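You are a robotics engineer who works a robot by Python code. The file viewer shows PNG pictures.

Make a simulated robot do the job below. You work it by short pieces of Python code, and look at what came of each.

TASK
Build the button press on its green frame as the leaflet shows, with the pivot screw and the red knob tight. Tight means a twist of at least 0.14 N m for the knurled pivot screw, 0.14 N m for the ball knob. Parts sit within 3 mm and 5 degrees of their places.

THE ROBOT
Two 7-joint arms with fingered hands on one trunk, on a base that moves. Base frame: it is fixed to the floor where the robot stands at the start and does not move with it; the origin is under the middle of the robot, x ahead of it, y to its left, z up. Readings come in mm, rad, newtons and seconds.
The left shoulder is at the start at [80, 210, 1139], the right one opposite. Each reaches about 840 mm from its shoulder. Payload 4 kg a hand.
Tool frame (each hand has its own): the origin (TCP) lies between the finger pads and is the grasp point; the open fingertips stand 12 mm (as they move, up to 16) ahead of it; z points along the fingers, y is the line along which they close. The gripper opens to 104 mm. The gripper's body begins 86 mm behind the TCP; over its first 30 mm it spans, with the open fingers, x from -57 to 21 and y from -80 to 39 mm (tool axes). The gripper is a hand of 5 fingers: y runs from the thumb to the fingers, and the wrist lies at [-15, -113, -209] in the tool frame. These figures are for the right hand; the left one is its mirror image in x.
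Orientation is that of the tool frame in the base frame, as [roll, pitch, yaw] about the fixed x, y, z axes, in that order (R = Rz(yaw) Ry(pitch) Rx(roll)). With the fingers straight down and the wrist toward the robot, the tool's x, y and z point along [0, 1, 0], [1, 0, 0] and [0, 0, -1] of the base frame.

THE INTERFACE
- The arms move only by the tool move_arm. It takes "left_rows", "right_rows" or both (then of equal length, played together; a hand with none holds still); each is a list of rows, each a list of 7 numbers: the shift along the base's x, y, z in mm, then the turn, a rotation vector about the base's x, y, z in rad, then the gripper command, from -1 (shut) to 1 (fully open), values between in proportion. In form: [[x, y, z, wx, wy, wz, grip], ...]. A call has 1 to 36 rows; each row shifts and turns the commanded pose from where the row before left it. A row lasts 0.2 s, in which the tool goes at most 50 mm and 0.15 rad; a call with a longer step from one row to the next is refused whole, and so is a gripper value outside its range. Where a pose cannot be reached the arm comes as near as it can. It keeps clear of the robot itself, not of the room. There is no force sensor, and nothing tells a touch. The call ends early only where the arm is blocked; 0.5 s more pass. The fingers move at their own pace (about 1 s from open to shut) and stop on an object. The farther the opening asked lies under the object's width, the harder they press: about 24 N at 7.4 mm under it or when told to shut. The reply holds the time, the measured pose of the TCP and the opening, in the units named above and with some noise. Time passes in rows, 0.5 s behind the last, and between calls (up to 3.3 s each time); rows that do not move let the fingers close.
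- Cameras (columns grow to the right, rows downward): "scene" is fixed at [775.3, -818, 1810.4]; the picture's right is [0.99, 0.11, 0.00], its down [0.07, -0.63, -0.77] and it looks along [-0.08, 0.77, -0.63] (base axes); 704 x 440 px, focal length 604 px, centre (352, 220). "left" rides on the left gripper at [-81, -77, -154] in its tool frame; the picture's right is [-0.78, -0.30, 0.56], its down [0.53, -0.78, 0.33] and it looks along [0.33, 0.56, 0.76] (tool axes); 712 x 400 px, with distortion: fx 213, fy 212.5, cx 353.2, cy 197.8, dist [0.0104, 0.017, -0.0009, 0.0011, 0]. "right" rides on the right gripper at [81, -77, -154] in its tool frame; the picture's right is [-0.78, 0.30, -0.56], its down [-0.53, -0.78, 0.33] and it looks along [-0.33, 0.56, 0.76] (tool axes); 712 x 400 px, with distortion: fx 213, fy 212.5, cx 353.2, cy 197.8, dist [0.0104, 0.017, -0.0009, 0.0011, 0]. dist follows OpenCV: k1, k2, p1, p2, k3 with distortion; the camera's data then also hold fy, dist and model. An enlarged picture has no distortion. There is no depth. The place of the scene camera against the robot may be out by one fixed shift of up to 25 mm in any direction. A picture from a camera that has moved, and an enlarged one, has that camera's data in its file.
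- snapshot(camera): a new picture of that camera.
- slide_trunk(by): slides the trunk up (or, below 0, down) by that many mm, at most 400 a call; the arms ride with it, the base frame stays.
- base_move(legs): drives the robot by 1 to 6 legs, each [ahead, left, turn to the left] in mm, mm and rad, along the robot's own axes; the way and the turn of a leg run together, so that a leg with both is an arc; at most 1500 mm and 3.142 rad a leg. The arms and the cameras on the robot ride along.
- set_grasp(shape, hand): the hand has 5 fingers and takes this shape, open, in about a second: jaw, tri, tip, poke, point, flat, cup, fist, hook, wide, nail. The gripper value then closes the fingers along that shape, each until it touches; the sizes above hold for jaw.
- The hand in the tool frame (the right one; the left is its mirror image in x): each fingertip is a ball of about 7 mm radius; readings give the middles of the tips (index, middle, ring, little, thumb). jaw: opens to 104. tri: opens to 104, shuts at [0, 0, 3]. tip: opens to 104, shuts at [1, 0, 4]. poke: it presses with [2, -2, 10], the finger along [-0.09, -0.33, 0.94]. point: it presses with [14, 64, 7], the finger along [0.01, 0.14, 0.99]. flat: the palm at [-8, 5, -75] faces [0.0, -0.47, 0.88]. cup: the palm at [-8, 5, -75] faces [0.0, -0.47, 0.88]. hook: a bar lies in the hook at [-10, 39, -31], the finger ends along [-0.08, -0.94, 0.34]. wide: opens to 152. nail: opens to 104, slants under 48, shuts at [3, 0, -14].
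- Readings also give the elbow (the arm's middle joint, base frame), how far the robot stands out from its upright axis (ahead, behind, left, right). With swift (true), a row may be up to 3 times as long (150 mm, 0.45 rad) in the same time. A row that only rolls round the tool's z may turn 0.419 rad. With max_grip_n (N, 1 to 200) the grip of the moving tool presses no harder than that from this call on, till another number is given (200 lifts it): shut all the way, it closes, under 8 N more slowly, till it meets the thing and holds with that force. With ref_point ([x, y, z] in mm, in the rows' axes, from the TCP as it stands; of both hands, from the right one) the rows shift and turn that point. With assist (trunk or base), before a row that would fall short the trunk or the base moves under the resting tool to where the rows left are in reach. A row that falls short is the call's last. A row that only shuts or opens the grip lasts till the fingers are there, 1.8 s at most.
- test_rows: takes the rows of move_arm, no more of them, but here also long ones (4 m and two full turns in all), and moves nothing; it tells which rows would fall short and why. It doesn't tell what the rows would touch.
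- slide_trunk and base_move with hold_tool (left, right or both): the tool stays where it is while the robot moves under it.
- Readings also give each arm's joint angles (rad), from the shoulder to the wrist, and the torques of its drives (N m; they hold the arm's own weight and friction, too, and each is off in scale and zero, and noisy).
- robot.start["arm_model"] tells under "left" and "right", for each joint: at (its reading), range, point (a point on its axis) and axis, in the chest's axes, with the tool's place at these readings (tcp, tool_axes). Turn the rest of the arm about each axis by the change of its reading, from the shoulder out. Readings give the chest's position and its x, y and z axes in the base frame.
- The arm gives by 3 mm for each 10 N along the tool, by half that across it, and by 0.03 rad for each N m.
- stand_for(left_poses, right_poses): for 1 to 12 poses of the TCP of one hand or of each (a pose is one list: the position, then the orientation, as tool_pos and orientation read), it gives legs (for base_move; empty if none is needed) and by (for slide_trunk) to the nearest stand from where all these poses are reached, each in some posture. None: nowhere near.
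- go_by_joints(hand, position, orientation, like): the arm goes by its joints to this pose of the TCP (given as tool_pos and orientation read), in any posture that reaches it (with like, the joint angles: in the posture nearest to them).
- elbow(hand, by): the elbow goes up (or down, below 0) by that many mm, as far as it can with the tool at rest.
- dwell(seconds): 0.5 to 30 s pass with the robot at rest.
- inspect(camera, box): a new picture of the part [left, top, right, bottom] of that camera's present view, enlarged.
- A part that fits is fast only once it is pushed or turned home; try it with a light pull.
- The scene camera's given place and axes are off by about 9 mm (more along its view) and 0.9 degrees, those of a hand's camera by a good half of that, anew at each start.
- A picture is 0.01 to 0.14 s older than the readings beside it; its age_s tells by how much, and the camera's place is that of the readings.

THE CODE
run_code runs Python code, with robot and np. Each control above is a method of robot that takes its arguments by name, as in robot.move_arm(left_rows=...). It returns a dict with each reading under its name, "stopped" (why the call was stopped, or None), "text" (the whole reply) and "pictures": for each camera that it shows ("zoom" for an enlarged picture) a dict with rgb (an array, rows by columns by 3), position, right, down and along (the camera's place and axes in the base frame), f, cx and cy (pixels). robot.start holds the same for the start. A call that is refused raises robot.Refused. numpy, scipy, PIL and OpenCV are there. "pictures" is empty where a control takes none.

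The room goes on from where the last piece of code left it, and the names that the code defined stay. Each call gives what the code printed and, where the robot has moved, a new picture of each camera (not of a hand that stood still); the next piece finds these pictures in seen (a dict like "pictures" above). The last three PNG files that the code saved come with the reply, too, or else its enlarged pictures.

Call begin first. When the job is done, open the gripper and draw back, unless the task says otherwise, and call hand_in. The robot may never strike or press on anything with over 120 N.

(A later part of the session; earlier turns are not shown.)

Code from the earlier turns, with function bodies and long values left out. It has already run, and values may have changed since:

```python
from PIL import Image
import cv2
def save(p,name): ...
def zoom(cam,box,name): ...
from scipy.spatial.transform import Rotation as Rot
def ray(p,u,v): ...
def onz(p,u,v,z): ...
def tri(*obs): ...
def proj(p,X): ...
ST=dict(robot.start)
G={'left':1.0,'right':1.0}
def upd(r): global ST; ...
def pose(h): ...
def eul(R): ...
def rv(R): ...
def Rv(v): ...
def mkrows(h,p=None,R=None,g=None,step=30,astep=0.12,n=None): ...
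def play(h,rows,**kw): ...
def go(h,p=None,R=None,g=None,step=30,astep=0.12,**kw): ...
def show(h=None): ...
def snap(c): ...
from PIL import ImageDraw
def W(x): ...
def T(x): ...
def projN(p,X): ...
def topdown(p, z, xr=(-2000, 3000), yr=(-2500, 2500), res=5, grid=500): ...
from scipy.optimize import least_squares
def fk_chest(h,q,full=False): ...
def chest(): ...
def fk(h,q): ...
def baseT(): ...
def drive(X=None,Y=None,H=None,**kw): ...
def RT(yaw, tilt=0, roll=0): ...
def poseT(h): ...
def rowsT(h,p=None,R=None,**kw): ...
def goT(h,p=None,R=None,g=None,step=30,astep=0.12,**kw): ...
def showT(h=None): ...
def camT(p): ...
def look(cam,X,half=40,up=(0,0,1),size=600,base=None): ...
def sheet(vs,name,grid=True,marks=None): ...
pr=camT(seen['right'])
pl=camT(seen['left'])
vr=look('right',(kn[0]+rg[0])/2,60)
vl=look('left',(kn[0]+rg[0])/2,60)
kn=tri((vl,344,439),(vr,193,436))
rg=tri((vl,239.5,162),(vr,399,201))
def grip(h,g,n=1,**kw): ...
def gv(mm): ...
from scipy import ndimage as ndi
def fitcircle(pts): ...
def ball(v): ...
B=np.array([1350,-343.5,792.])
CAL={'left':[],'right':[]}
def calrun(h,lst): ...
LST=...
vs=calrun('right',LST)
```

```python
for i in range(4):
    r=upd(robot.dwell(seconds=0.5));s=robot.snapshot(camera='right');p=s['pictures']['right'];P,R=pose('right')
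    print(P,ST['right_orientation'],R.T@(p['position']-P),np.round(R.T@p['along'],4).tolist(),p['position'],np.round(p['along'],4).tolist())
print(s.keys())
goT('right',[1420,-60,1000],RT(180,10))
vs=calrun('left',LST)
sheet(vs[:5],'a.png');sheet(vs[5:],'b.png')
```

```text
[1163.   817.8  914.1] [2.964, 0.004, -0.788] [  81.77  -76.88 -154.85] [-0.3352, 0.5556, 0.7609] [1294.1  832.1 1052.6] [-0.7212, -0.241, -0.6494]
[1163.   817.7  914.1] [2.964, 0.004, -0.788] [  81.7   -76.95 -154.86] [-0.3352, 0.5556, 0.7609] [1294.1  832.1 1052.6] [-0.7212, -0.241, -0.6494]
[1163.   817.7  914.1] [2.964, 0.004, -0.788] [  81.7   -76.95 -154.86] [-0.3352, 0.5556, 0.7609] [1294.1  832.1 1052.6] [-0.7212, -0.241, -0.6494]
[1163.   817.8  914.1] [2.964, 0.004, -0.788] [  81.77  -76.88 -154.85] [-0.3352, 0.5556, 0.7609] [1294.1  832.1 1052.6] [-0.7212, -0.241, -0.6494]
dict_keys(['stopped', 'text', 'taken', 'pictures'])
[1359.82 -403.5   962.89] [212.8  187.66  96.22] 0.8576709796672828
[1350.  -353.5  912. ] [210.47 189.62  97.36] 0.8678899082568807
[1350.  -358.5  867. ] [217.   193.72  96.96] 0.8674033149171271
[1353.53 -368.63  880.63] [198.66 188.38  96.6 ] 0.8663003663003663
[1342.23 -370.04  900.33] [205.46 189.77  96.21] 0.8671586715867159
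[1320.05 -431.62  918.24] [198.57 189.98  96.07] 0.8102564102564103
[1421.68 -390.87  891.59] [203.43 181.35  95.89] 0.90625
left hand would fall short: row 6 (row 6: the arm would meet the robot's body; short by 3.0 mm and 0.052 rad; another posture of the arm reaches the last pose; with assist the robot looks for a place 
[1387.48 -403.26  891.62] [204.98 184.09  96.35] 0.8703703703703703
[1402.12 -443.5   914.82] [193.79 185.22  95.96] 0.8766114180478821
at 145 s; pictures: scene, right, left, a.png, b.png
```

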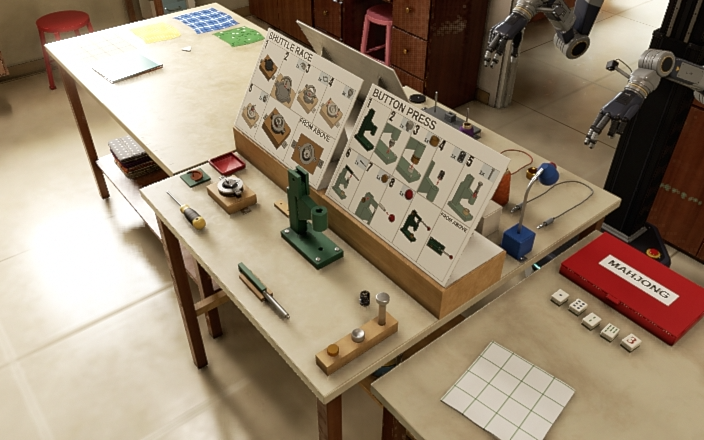

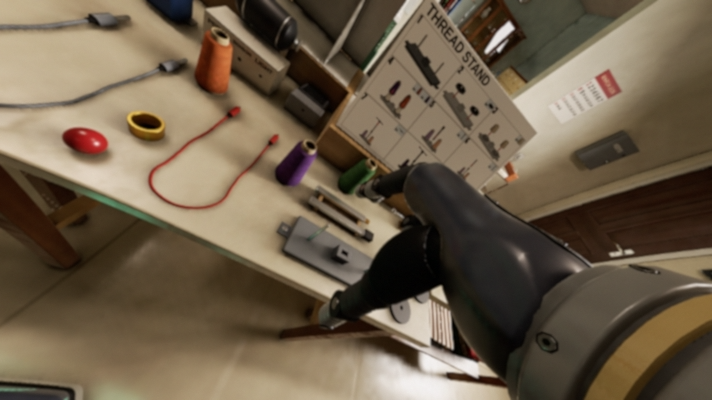

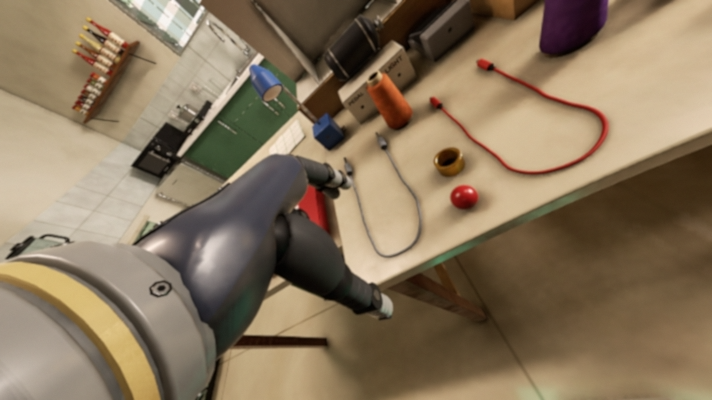

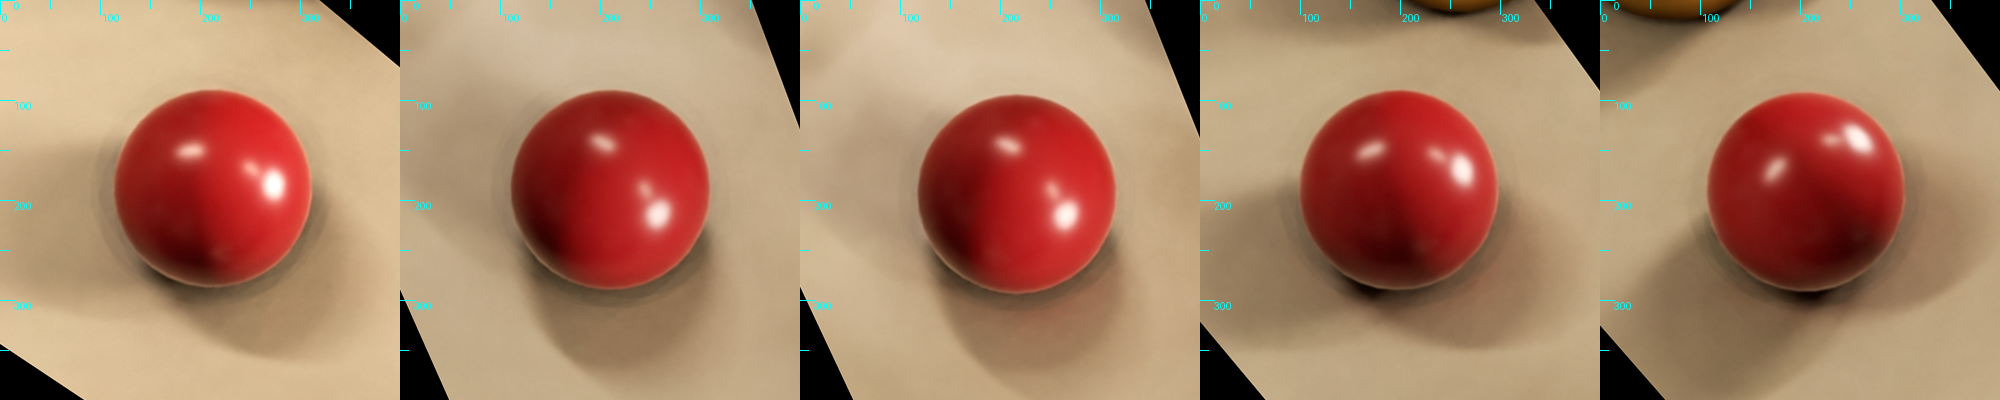

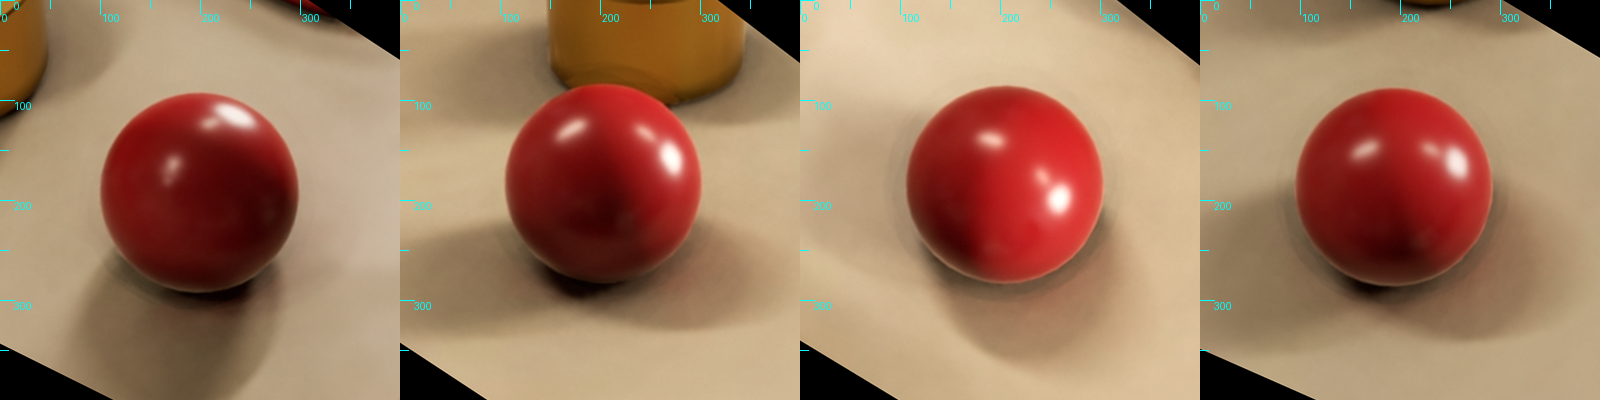

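```python
def camR(v): 
    z=v['raw'] if 'raw' in v else v
    M=np.array([z['right'],z['down'],z['along']]).T
    U,_,Vt=np.linalg.svd(M);return U@Vt
for h in CAL:
    for v,c,q in CAL[h]:
        P,R=v['hand'];print(h,R.T@(v['position']-P),np.round(rv(R.T@camR(v)),4).tolist())
def corr(v,x):
    C=camR(v);D=C@Rv(x[3:6])@C.T
    w=dict(v);w['position']=v['position']+C@x[:3]
    for k in('right','down','along'): w[k]=D@v[k]
    return w
def calres(x,h):
    out=[]
    for v,c,q in CAL[h]:
        w=corr(v,x);d=np.linalg.norm(x[6:9]-w['position'])
        out+=list((proj(w,x[6:9])-c[:2])*d/v['f'])
    return np.array(out+list(x[:3]/3*0.5)+list(x[3:6]/0.006*0.5))
for h in CAL:
    o=least_squares(calres,[0]*6+list(B),args=(h,),x_scale=[1,1,1,.01,.01,.01,1,1,1]);print(h,o.x[:3],np.degrees(o.x[3:6]),o.x[6:],'\n',o.fun)
```

```text
left [ -83.04  -76.75 -151.94] [-0.6739, -0.6721, -2.507]
left [ -81.47  -77.55 -156.32] [-0.6735, -0.6694, -2.505]
left [ -83.78  -76.68 -154.1 ] [-0.6758, -0.6737, -2.5056]
left [ -80.85  -75.67 -154.22] [-0.6738, -0.6696, -2.5075]
left [ -82.2   -76.17 -153.04] [-0.6749, -0.6735, -2.5056]
left [ -81.81  -76.28 -154.09] [-0.6759, -0.6708, -2.5076]
left [ -81.28  -75.51 -153.74] [-0.6712, -0.6742, -2.5067]
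left [ -82.48  -76.98 -153.6 ] [-0.6761, -0.6712, -2.5057]
left [ -81.27  -77.   -154.49] [-0.6749, -0.6708, -2.5054]
right [  83.62  -78.09 -154.73] [-0.674, 0.6726, 2.5075]
right [  81.18  -77.35 -153.12] [-0.6708, 0.6739, 2.5056]
right [  81.4   -76.44 -153.63] [-0.6719, 0.6738, 2.5062]
right [  82.52  -76.94 -154.92] [-0.6766, 0.6729, 2.5035]
right [  81.16  -75.35 -153.73] [-0.6758, 0.6706, 2.5054]
right [  81.44  -76.78 -152.69] [-0.6731, 0.6696, 2.5081]
right [  81.9   -76.74 -152.84] [-0.6725, 0.6696, 2.5061]
right [  82.12  -77.5  -154.53] [-0.6738, 0.6726, 2.5055]
right [  82.99  -79.06 -152.74] [-0.6735, 0.6715, 2.5053]
right [  82.19  -76.91 -154.68] [-0.6772, 0.6715, 2.5067]
left [-0.64  0.83 -2.55] [ 0.03 -0.15  0.14] [1348.87 -344.22  793.49] 
 [-1.19 -0.52  0.25  0.28 -0.96 -0.49  1.04  0.02 -0.49  0.27 -0.02 -0.42  0.14  0.59  0.28 -0.1   0.88 -0.07 -0.11  0.14 -0.42  0.04 -0.22  0.21]
right [-1.57 -5.68 -2.09] [-0.17  0.21 -0.01] [1349.25 -346.66  793.82] 
 [ 0.92  0.29 -0.01  0.04 -0.69  1.1   0.63  0.21 -0.19 -0.   -0.02 -0.28  0.61 -0.88  0.42  1.28 -0.23 -1.86 -0.85  0.15 -0.26 -0.95 -0.35 -0.25  0.31 -0.02]
at 145 s; pictures: none, as the robot has not moved
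```

```python
CX={}
for h in CAL:
    CX[h]=least_squares(calres,[0]*6+list(B),args=(h,),x_scale=[1,1,1,.01,.01,.01,1,1,1]).x[:6]
# compare: camera place from the tool reading instead
MNT={}
for h in CAL:
    t=np.mean([v['hand'][1].T@(v['position']-v['hand'][0]) for v,c,q in CAL[h]],0)
    Rm=Rot.from_matrix([v['hand'][1].T@camR(v) for v,c,q in CAL[h]]).mean().as_matrix();MNT[h]=(t,Rm)
    for wgt in(0,0.5,1):
        def res(x):
            out=[]
            for v,c,q in CAL[h]:
                P,R=v['hand'];C=camR(v)
                v2=corr(v,np.r_[wgt*C.T@(P+R@t-v['position']),wgt*rv(C.T@R@Rm)])
                w=corr(v2,x);d=np.linalg.norm(x[6:9]-w['position'])
                out+=list((proj(w,x[6:9])-c[:2])*d/v['f'])
            return np.array(out+list(x[:3]/3*0.5)+list(x[3:6]/0.006*0.5))
        o=least_squares(res,[0]*6+list(B),x_scale=[1,1,1,.01,.01,.01,1,1,1]);print(h,wgt,o.x[:3],np.degrees(o.x[3:6]),o.x[6:],np.std(o.fun))
CX['scene']=np.zeros(6)
_look=look
def look(cam,X,half=40,**kw):
    return corr(_look(cam,X,half,**kw),CX[cam])
goT('left',[1400,-560,930],RT(180,10))
B=np.array([1349,-345.5,793.6])
grip('right',gv(52))
goT('right',B+[0,0,70],RT(180+45,0));showT()
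```

```text
left 0 [-0.64  0.83 -2.55] [ 0.03 -0.15  0.14] [1348.87 -344.22  793.49] 0.5038877857741834
left 0.5 [-0.32  0.8  -1.61] [-0.11 -0.08  0.22] [1348.99 -344.47  792.37] 0.2778418863595467
left 1 [-0.04  0.82 -0.63] [-0.24 -0.01  0.29] [1349.11 -344.71  791.26] 0.29631424982248017
right 0 [-1.57 -5.68 -2.09] [-0.17  0.21 -0.01] [1349.25 -346.66  793.82] 0.6681223722874619
right 0.5 [-0.34 -5.44 -2.94] [-0.19  0.14 -0.03] [1349.56 -345.77  794.05] 0.5012477109833228
right 1 [ 0.91 -5.22 -3.76] [-0.22  0.06 -0.05] [1349.88 -344.87  794.27] 0.4766607279383203
left T [1399.72 -560.81  930.6 ] x [-0.01 -1.    0.  ] y [-0.98  0.01  0.18] z [-0.18  0.   -0.98] gap 96.7 
  q [0.49, -0.082, -0.325, 2.093, 0.103, -1.199, -0.164] elb [1807.36 -533.72  970.6 ] tau [0.17, 2.98, -1.11, 6.78, 0.2, 0.92, -0.03]
right T [1348.81 -345.99  862.4 ] x [ 0.71 -0.71 -0.  ] y [-0.71 -0.71 -0.  ] z [ 0.  0. -1.] gap 51.3 
  q [0.394, 0.634, -1.19, 1.442, 0.59, -1.04, -0.014] elb [1623.66  -41.15 1021.1 ] tau [0.09, 8.97, 2.9, 5.69, -0.04, 0.95, 0.0]
baseT [1850.36 -339.27 -180.73] chest z 1268.0 t 152.6
at 153 s; pictures: scene, right, left
```

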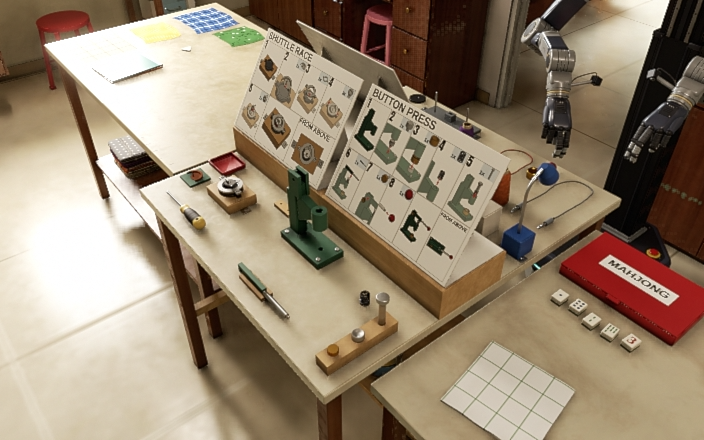

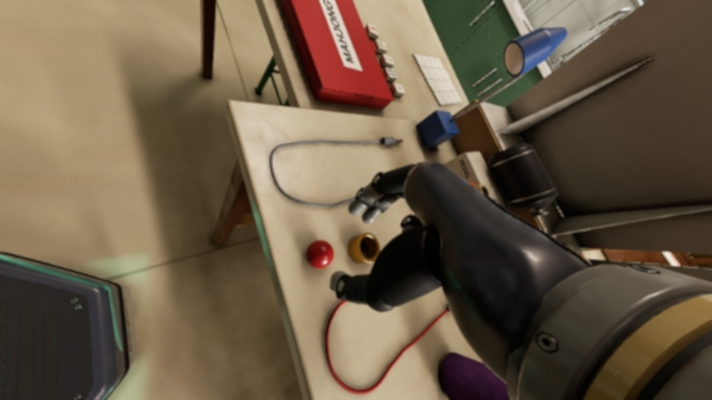

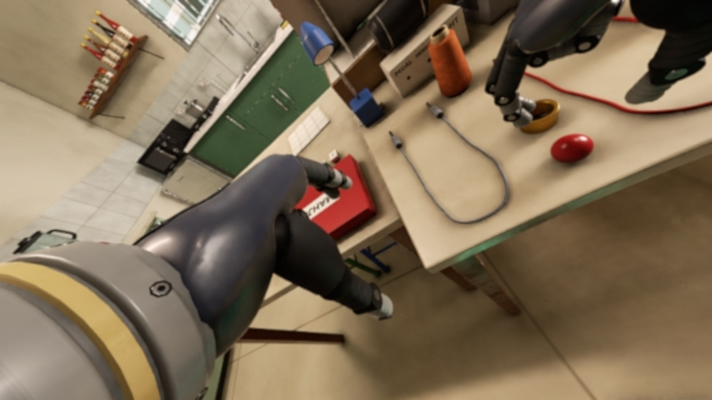

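```python
WG=0.75
def blend(v,h,hand):
    P,R=hand;C=camR(v);t,Rm=MNT[h]
    return corr(v,np.r_[WG*C.T@(P+R@t-v['position']),WG*rv(C.T@R@Rm)])
def calres2(x,h):
    out=[]
    for v,c,q in CAL[h]:
        w=corr(blend(v,h,v['hand']),x);d=np.linalg.norm(x[6:9]-w['position'])
        out+=list((proj(w,x[6:9])-c[:2])*d/v['f'])
    return np.array(out+list(x[:3]/3*0.4)+list(x[3:6]/0.006*0.4))
for h in CAL:
    o=least_squares(calres2,[0]*6+list(B),args=(h,),x_scale=[1,1,1,.01,.01,.01,1,1,1]);CX[h]=o.x[:6];print(o.x,np.std(o.fun))
def look(cam,X,half=40,**kw):
    v=_look(cam,X,half,**kw);v0=v
    if cam!='scene': v=blend(v,cam,v['hand'])
    v=corr(v,CX[cam]);v['orig']=v0
    return v
def tips(h):
    P,R=poseT(h);return [P+R@np.array(t) for t in ST[h+'_fingertips']]
B=np.array([1349.4,-345,793.2])
goT('right',B+[0,0,25],RT(225,0),step=15);goT('right',B+[0,0,3.7],RT(225,0),step=8);showT('right')
sheet([look('left',B,50),look('right',B,50)],'a.png',marks=tips('right')+[B])
```

```text
[  -0.04    0.6    -1.23   -0.     -0.      0.01 1349.05 -344.59  791.78] 0.2338220188431939
[   0.08   -6.05   -3.71   -0.01    0.     -0.   1349.7  -345.32  794.2 ] 0.44558804318677564
right T [1348.81 -343.87  797.6 ] x [ 0.71 -0.71 -0.  ] y [-0.71 -0.71  0.  ] z [-0. -0. -1.] gap 51.3 
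  q [0.391, 0.552, -1.208, 1.279, 0.574, -0.859, -0.103] elb [1643.53  -48.15 1004.6 ] tau [-0.53, 9.54, 2.95, 5.79, 0.16, 0.94, 0.08]
baseT [1850.36 -339.27 -180.73] chest z 1268.2 t 156.7
at 158 s; pictures: scene, right, a.png
```

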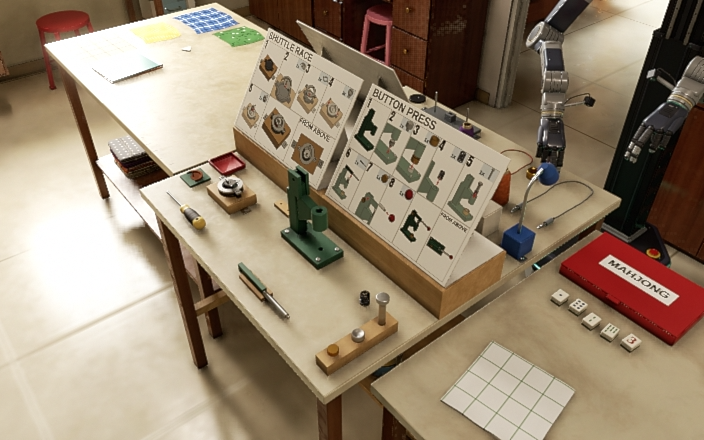

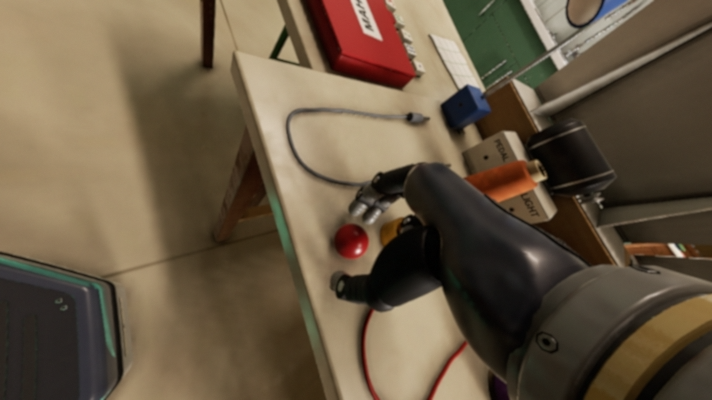

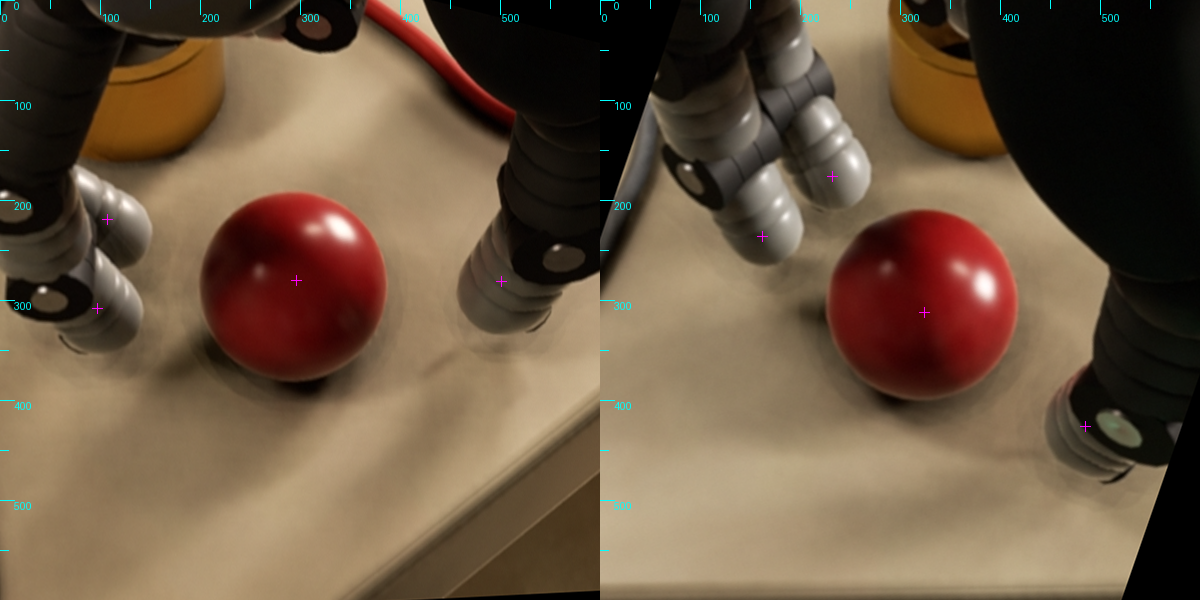

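```python
grip('right',-1,max_grip_n=10);print(ST['right_finger_gap'],ST['right_fingertips'])
v1=look('right',B,40)
goT('right',B+[0,0,30],RT(225,0),step=8);goT('right',B+[0,0,100],RT(225,0),step=25);showT('right')
p=poseT('right')[0]
sheet([v1,look('right',p,40),look('left',p,40)],'a.png',marks=tips('right'))
```

```text
24.1 [[8.4, 17.7, 3.8], [-10.0, 18.2, 3.6], [-24.7, -6.7, -56.7], [-36.3, -8.0, -62.7], [0.3, -21.2, 3.1]]
right T [1348.74 -343.8   893.4 ] x [ 0.7  -0.71  0.  ] y [-0.71 -0.7  -0.01] z [ 0.01  0.   -1.  ] gap 23.2 
  q [0.393, 0.674, -1.159, 1.506, 0.614, -1.131, 0.01] elb [1613.83  -39.81 1027.7 ] tau [-0.74, 10.25, 3.42, 5.11, 0.15, 0.89, 0.05]
baseT [1850.36 -339.27 -180.73] chest z 1267.8 t 164.0
at 165 s; pictures: scene, right, a.png
```

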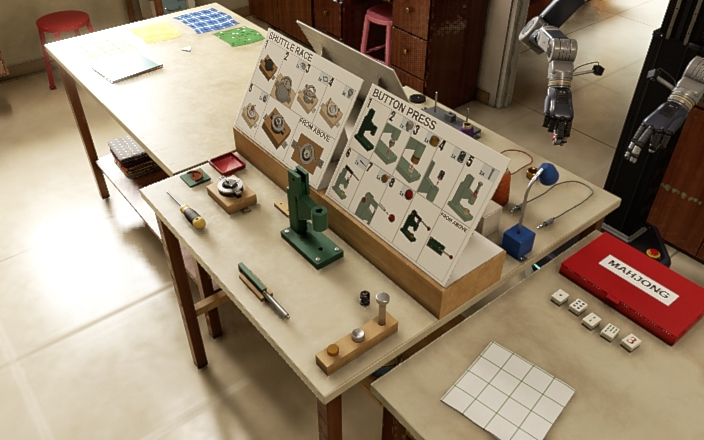

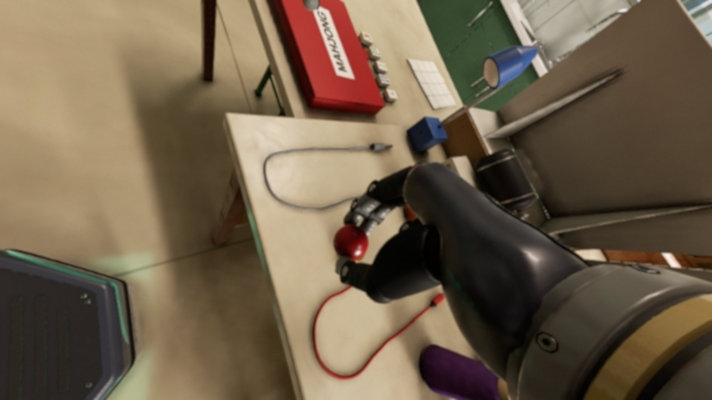

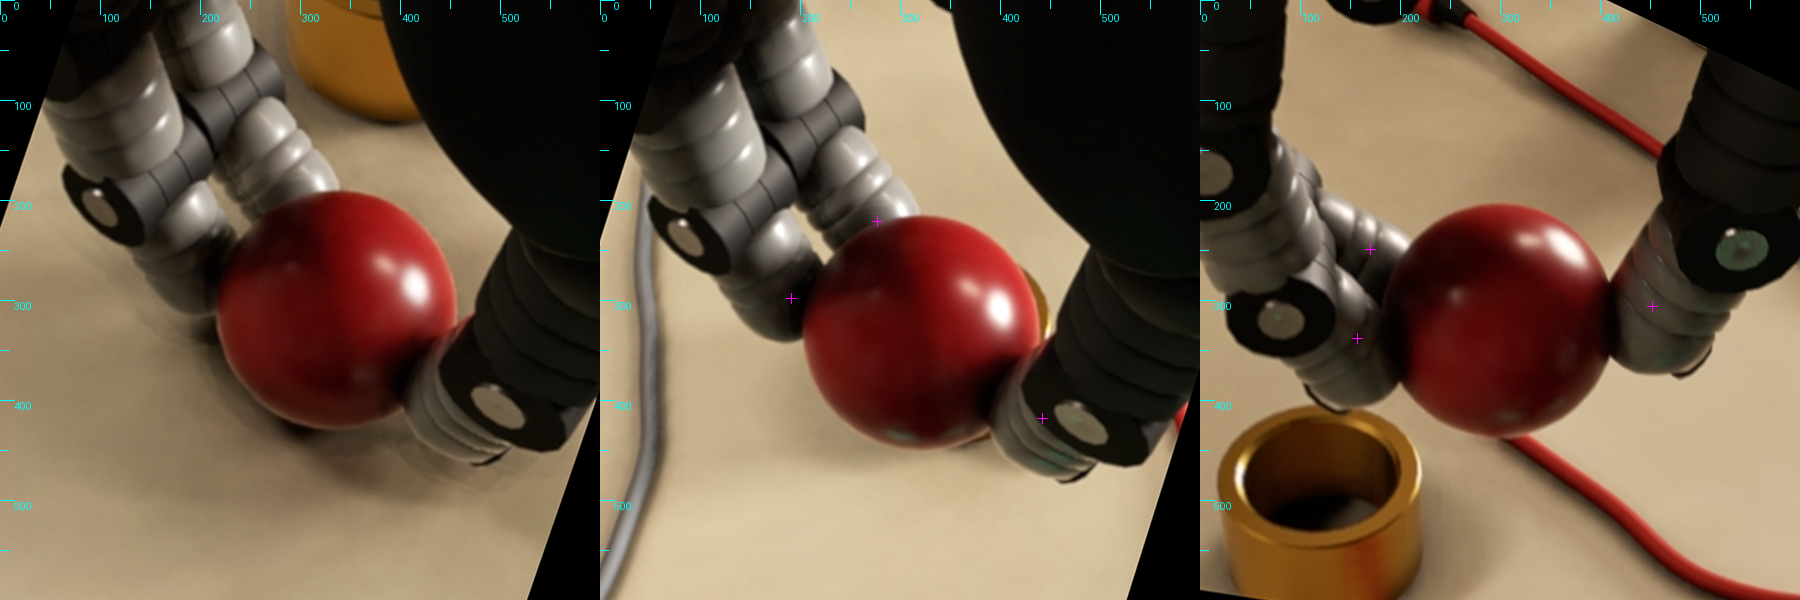

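```python
def circ(c,r,n=(0,0,1),k=48):
    n=np.array(n,float);n/=np.linalg.norm(n);a=np.cross(n,[1,0,0] if abs(n[0])<.9 else [0,1,0]);a/=np.linalg.norm(a);b=np.cross(n,a)
    t=np.linspace(0,2*np.pi,k+1);return np.array(c,float)+r*(np.cos(t)[:,None]*a+np.sin(t)[:,None]*b)
goT('right',[1340,-190,940],RT(190,5))
goT('left',[1310,-400,900],RT(170,0))
RG=np.array([1285.5,-331,799.5])
vl=look('left',RG,35);vr=look('right',RG,35)
sheet([vl,vr],'a.png',marks=[circ(RG,18.9),circ(RG-[0,0,20],18.9)])
```

```text
at 171 s; pictures: scene, right, left, a.png
```

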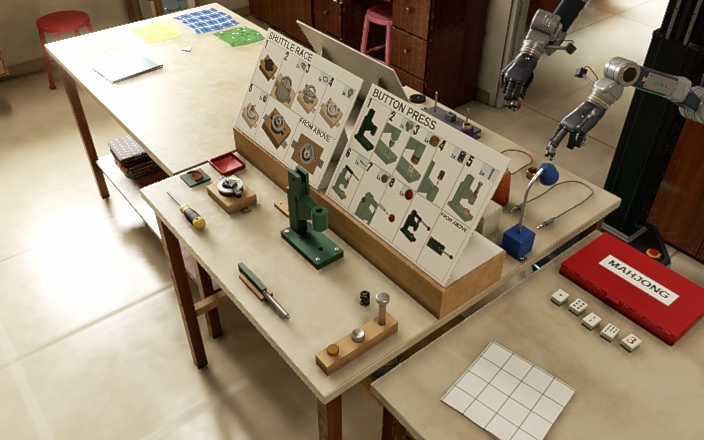

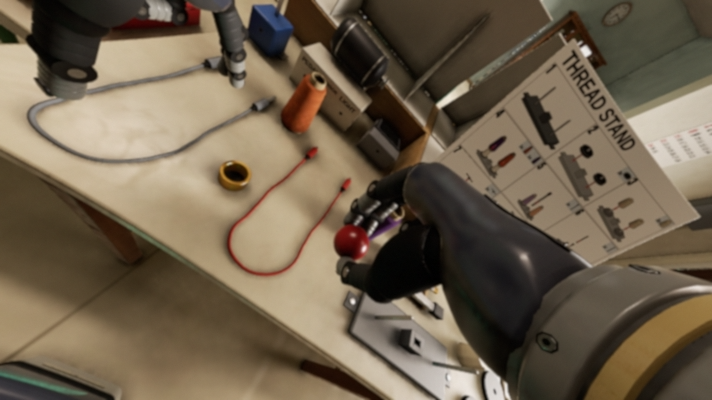

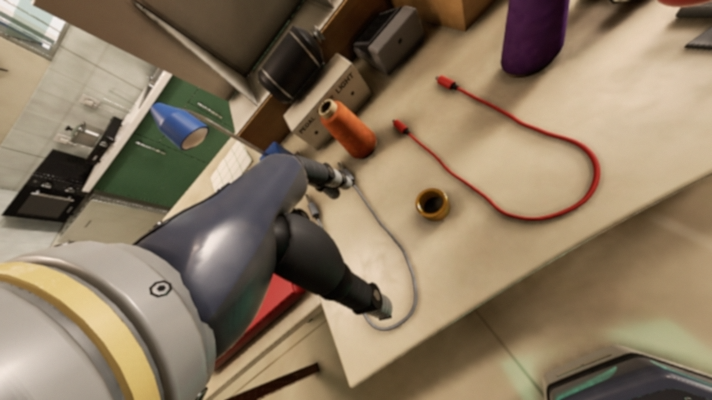

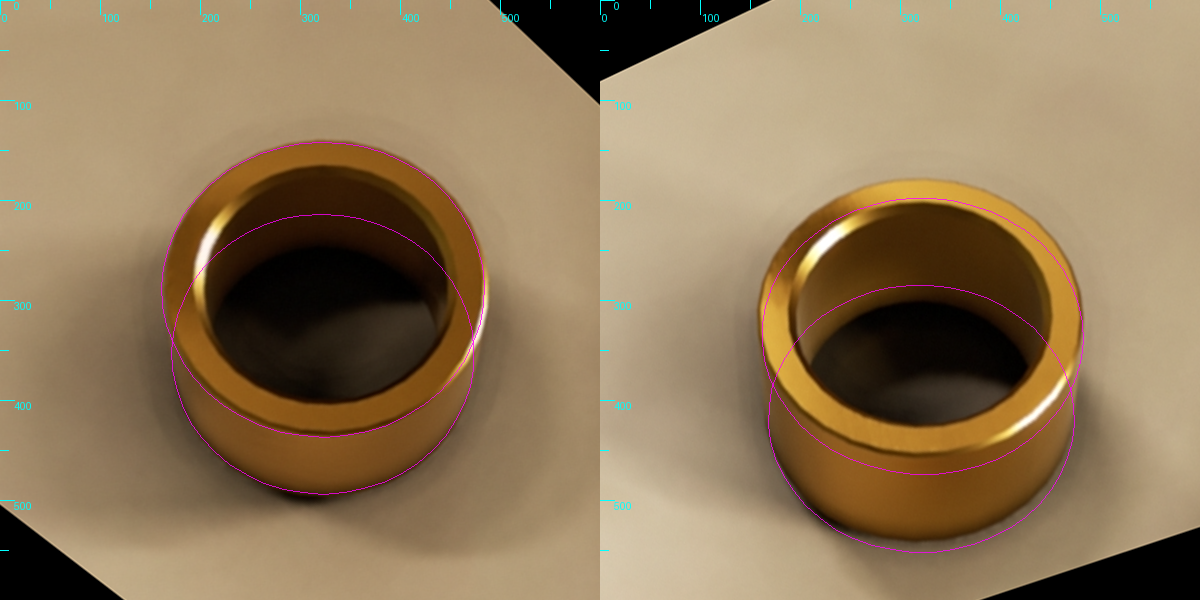

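```python
print(tri((camT(seen['right']),297,122),(camT(seen['left']),362,147)))
RG=np.array([1285.5,-330.6,800.5])
grip('left',gv(58))
goT('left',RG+[0,0,50],RT(165,0),step=20);goT('left',RG+[0,0,-5],RT(165,0),step=10);showT('left')
sheet([look('left',RG,50),look('right',RG,50)],'a.png',marks=tips('left'))
```

```text
(array([1064.11, -352.8 ,  740.72]), array([1.52, 1.52]))
left T [1284.39 -333.47  794.7 ] x [-0.26 -0.97 -0.  ] y [-0.97  0.26  0.  ] z [-0.  0. -1.] gap 57.7 
  q [-0.021, 0.503, -0.646, 1.114, 0.035, -0.923, 0.438] elb [1637.52 -551.68  998.2 ] tau [-0.23, 9.33, 0.42, 7.02, -0.4, 0.78, -0.03]
baseT [1850.36 -339.27 -180.73] chest z 1269.1 t 177.9
at 178 s; pictures: scene, left, a.png
```

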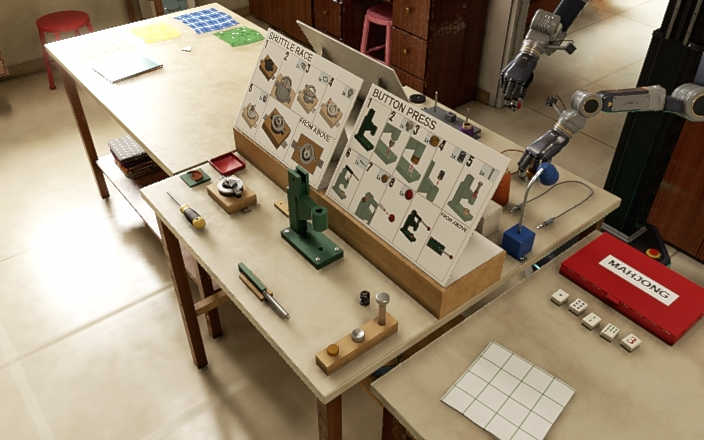

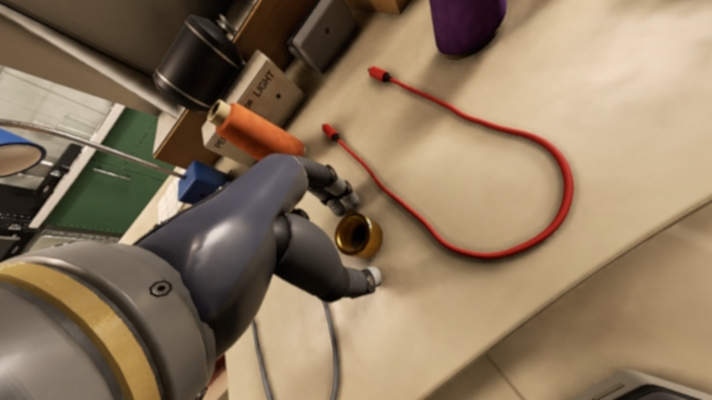

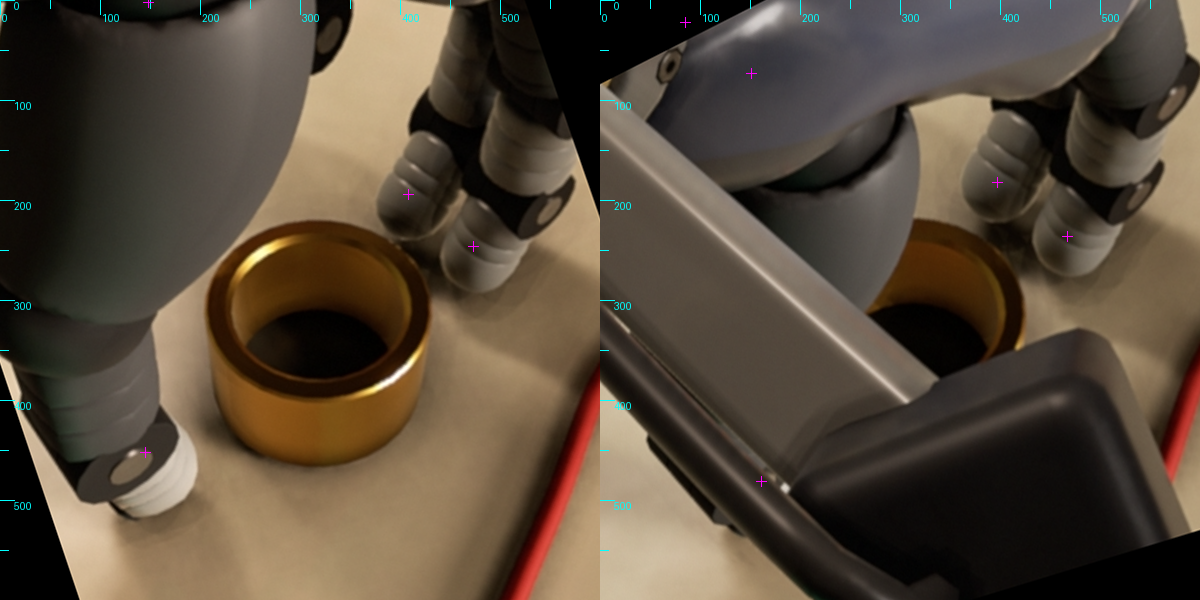

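```python
goT('left',RG+[0,0,-5],RT(165,0),step=10);showT('left')
grip('left',-1,max_grip_n=10);print(ST['left_finger_gap'],ST['left_fingertips'])
v1=look('left',RG,40)
goT('left',RG+[0,0,25],RT(165,0),step=8);goT('left',[1330,-420,940],RT(170,0),step=25);showT('left')
p=poseT('left')[0]
sheet([v1,look('left',p,40)],'a.png',marks=tips('left'))
```

```text
left T [1286.51 -329.23  795.1 ] x [-0.25 -0.97 -0.  ] y [-0.97  0.25  0.  ] z [-0.  0. -1.] gap 57.7 
  q [-0.033, 0.504, -0.646, 1.117, 0.023, -0.934, 0.461] elb [1637.16 -551.9   998.1 ] tau [-0.18, 9.83, 0.59, 7.04, -0.38, 0.66, -0.01]
baseT [1850.36 -339.27 -180.73] chest z 1269.1 t 178.4
32.8 [[-9.4, 21.3, 3.7], [8.3, 22.5, 3.3], [25.2, -6.2, -57.8], [36.1, -7.7, -62.6], [-0.2, -24.7, 2.5]]
left T [1329.71 -419.53  940.4 ] x [-0.18 -0.98 -0.  ] y [-0.98  0.18  0.  ] z [-0.  0. -1.] gap 30.6 
  q [0.209, 0.419, -0.59, 1.737, 0.079, -1.447, 0.267] elb [1665.59 -578.2   986.9 ] tau [0.05, 9.08, 0.5, 6.25, -0.23, 0.85, -0.09]
baseT [1850.36 -339.27 -180.73] chest z 1268.9 t 183.1
at 183 s; pictures: scene, left, a.png
```

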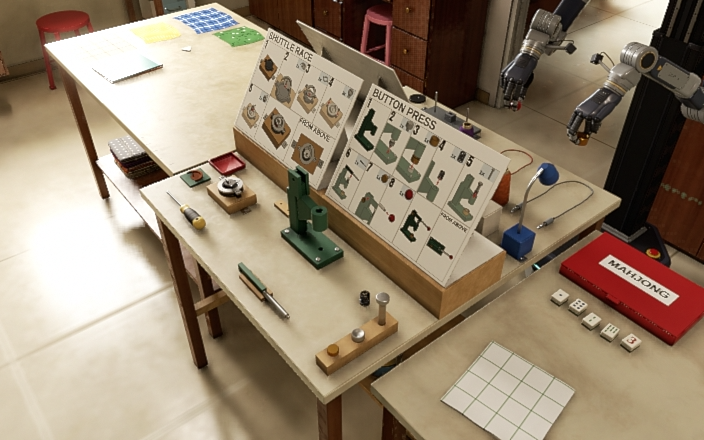

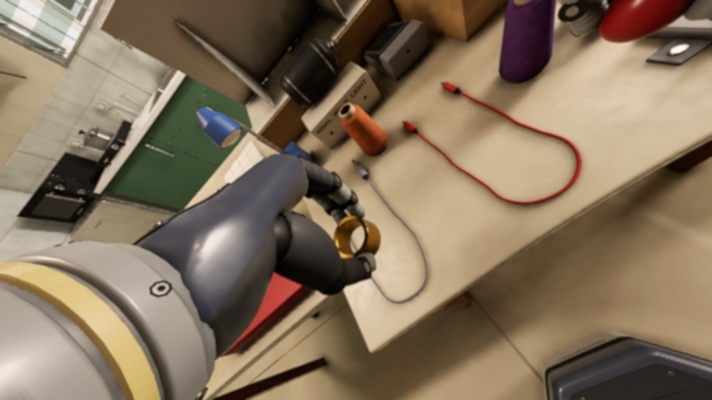

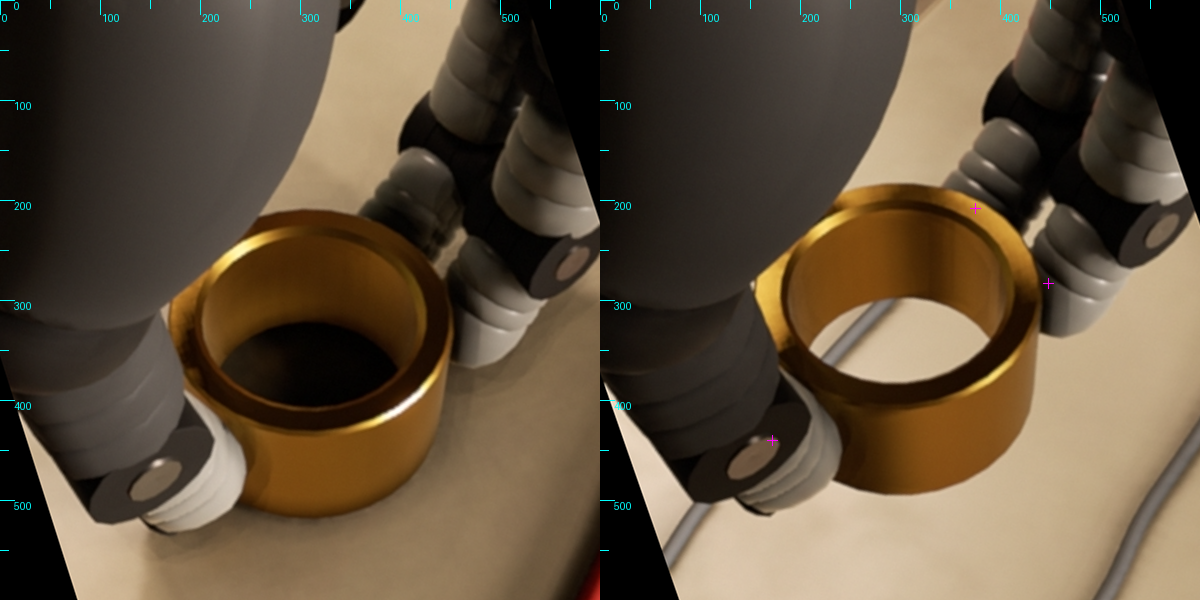

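```python
upd(robot.slide_trunk(by=160))
rl=rowsT('left',[1420,-500,1170],RT(180,15),n=8);rr=rowsT('right',[1420,-180,1170],RT(180,15),n=8)
print(robot.test_rows(left_rows=rl,right_rows=rr)['text'][:200])
upd(robot.move_arm(left_rows=rl,right_rows=rr));showT();show()
```

```text
every row is in reach
left fingertips at the last pose, as now bent (base frame): [[1337.0, 643.0, 1174.0], [1348.0, 629.0, 1174.0], [1391.0, 647.0, 1235.0], [1400.0, 641.0, 1238.0], [1374.0, 668.0, 1
left T [1420.72 -497.8  1172.6 ] x [ 0. -1. -0.] y [-0.97 -0.    0.25] z [-0.25  0.   -0.97] gap 31.1 
  q [0.38, 0.002, -0.546, 2.32, -0.145, -1.429, 0.138] elb [1788.77 -549.21 1128.4 ] tau [-0.1, 3.21, -0.94, 5.71, -0.23, 1.22, 0.06]
right T [1420.93 -179.68 1172.3 ] x [ 0. -1. -0.] y [-0.96 -0.    0.26] z [-0.26  0.   -0.96] gap 21.6 
  q [1.012, 0.04, -1.244, 2.3, -0.148, -1.417, 0.185] elb [1788.06 -111.23 1128.8 ] tau [-0.47, 2.34, 0.25, 4.83, -0.05, 1.21, 0.12]
baseT [1850.36 -339.27 -180.73] chest z 1427.6 t 188.4
left pos [1356.6, 652.6, 1172.6] ori [2.889, 0.002, -0.783] gap 31.1 q [0.38, 0.002, -0.546, 2.32, -0.145, -1.429, 0.138] elb [1653.2, 876.5, 1128.4]
right pos [1131.8, 877.7, 1172.3] ori [2.875, 0.001, -0.785] gap 21.6 q [1.012, 0.04, -1.244, 2.3, -0.148, -1.417, 0.185] elb [1343.0, 1185.7, 1128.8]
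base [1548.3, 1068.5, -2.369] out [481.0, 270.0, 294.0, 299.0] trunk [-804.0, 36.0] t 188.4
at 188 s; pictures: scene, right, left
```

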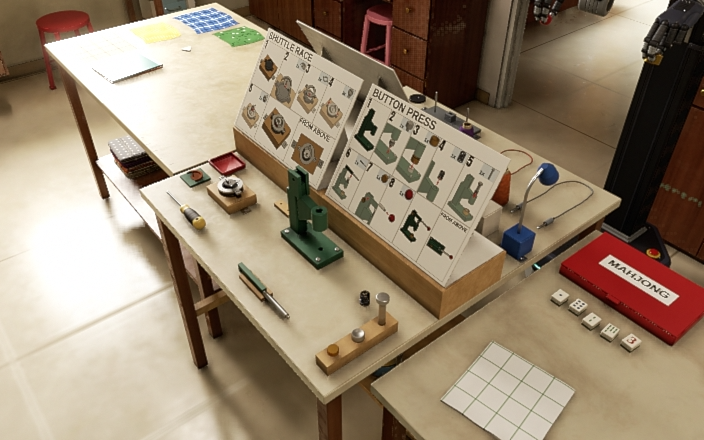

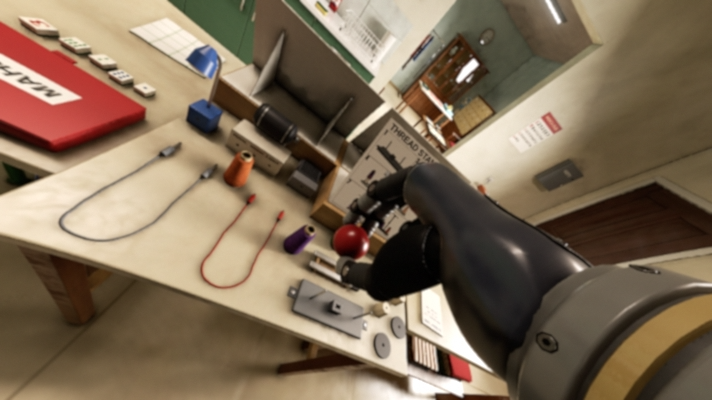

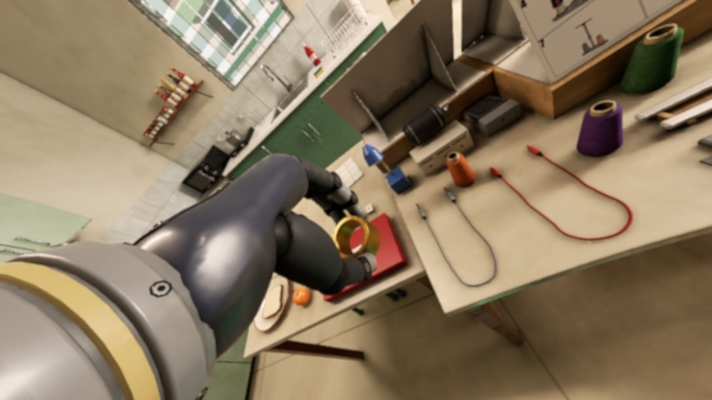

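```python
def inhand(h,half=35,off=(0,0,3),size=500):
    P,R=poseT(h);return look(h,P+R@np.array(off,float),half,up=-R[:,2],size=size)
v1=inhand('right');v3=inhand('left');print(ST['right_fingertips'],ball(v1))
upd(robot.dwell(seconds=15));v2=inhand('right');v4=inhand('left');print(ST['right_finger_gap'],ST['right_fingertips'],ball(v2),ST['left_finger_gap'])
sheet([v1,v2,v3,v4],'a.png')
```

```text
[[9.7, 17.7, 4.1], [-9.8, 17.1, 4.0], [-25.1, -5.0, -64.9], [-37.3, -4.7, -71.0], [0.4, -21.7, 2.7]] (array([264.9 , 256.16, 112.56]), np.float64(0.4622222222222222))
21.9 [[9.7, 17.7, 4.1], [-8.7, 17.1, 3.4], [-25.1, -5.0, -64.9], [-37.3, -4.7, -71.0], [0.4, -21.7, 2.7]] (array([265.26, 259.38, 112.65]), np.float64(0.4764705882352941)) 31.8
at 203 s; pictures: scene, a.png
```

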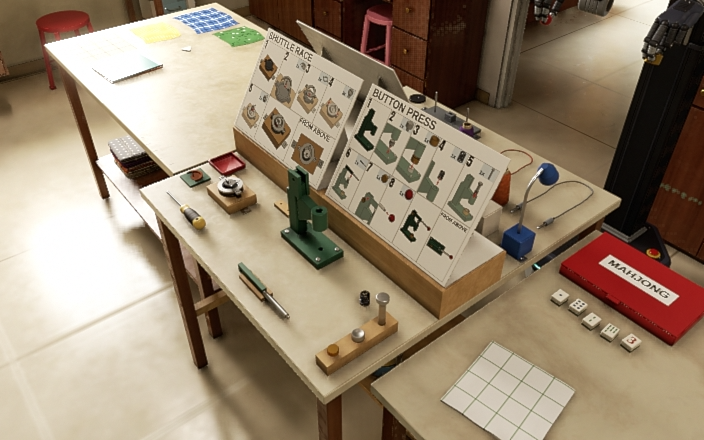

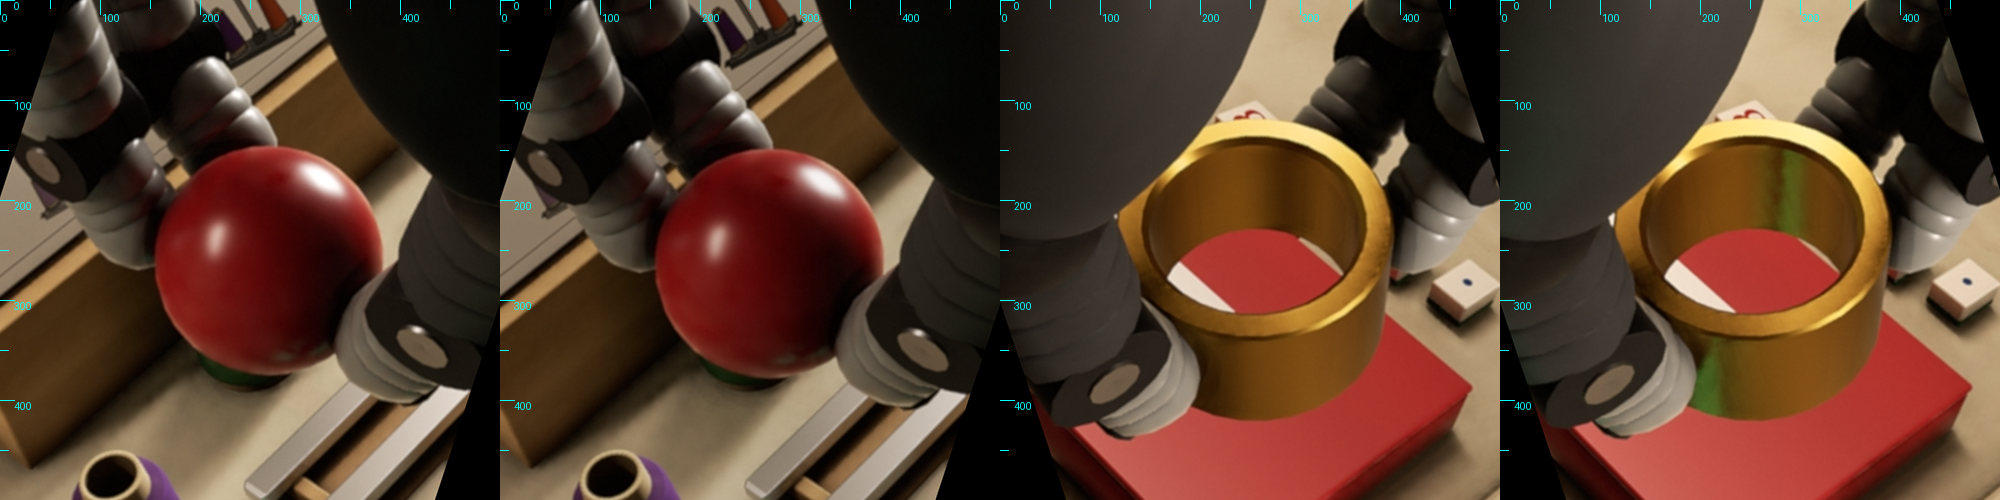

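```python
drive(1850,-1100);drive(1850,-1830,180);drive(1000,-1835,180);drive(100,-1835,90);print(ST['right_finger_gap'],ST['left_finger_gap'])
```

```text
baseT [ 1851.49 -1089.51  -181.31]
baseT [ 1849.65 -1833.53  -179.47]
baseT [ 1015.05 -1828.65  -180.22]
baseT [   94.12 -1834.02    90.39]
22.4 30.4
at 228 s; pictures: scene, right, left
```

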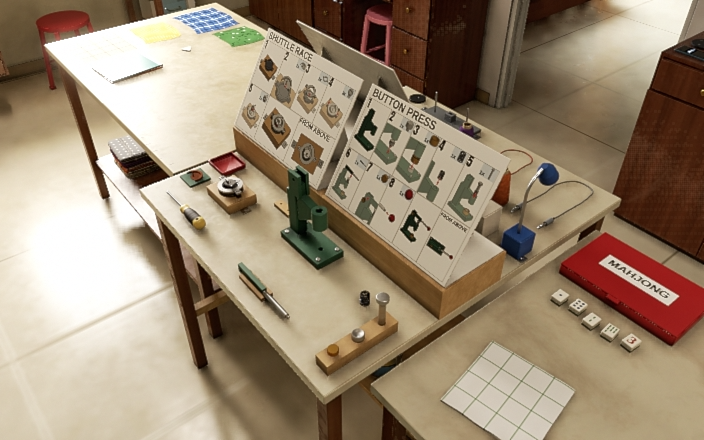

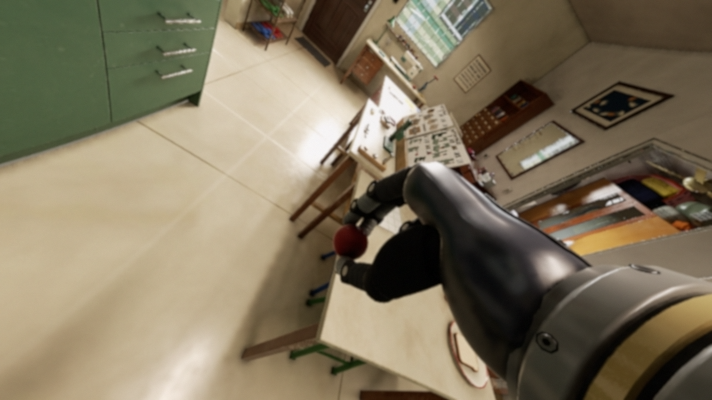

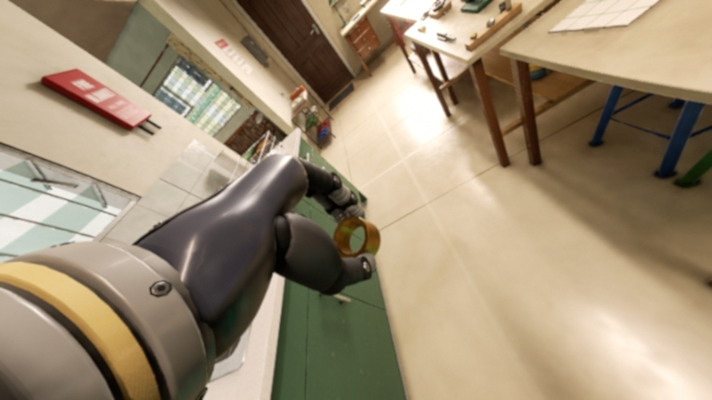

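```python
drive(-60,-1700);drive(-60,-900,90);drive(-40,-230,0);showT()
```

```text
baseT [  -61.24 -1702.85    90.33]
baseT [ -62.86 -897.67   90.39]
baseT [ -38.61 -234.19   -0.14]
left T [ 389.76  -69.72 1171.8 ] x [-0.02  1.   -0.  ] y [0.97 0.02 0.26] z [ 0.26 -0.   -0.97] gap 28.9 
  q [0.382, -0.005, -0.543, 2.32, -0.143, -1.417, 0.136] elb [  24.25  -25.67 1132.2 ] tau [-0.28, 2.89, -1.18, 5.86, -0.19, 1.21, -0.08]
right T [ 394.49 -387.85 1172.8 ] x [-0.02  1.    0.  ] y [0.96 0.02 0.27] z [ 0.27  0.01 -0.96] gap 22.8 
  q [1.012, 0.037, -1.244, 2.3, -0.15, -1.415, 0.182] elb [  26.38 -459.27 1130.7 ] tau [-0.41, 2.34, -0.02, 5.14, -0.14, 1.17, 0.08]
baseT [ -38.61 -234.19   -0.14] chest z 1428.2 t 243.0
at 243 s; pictures: scene, right, left
```

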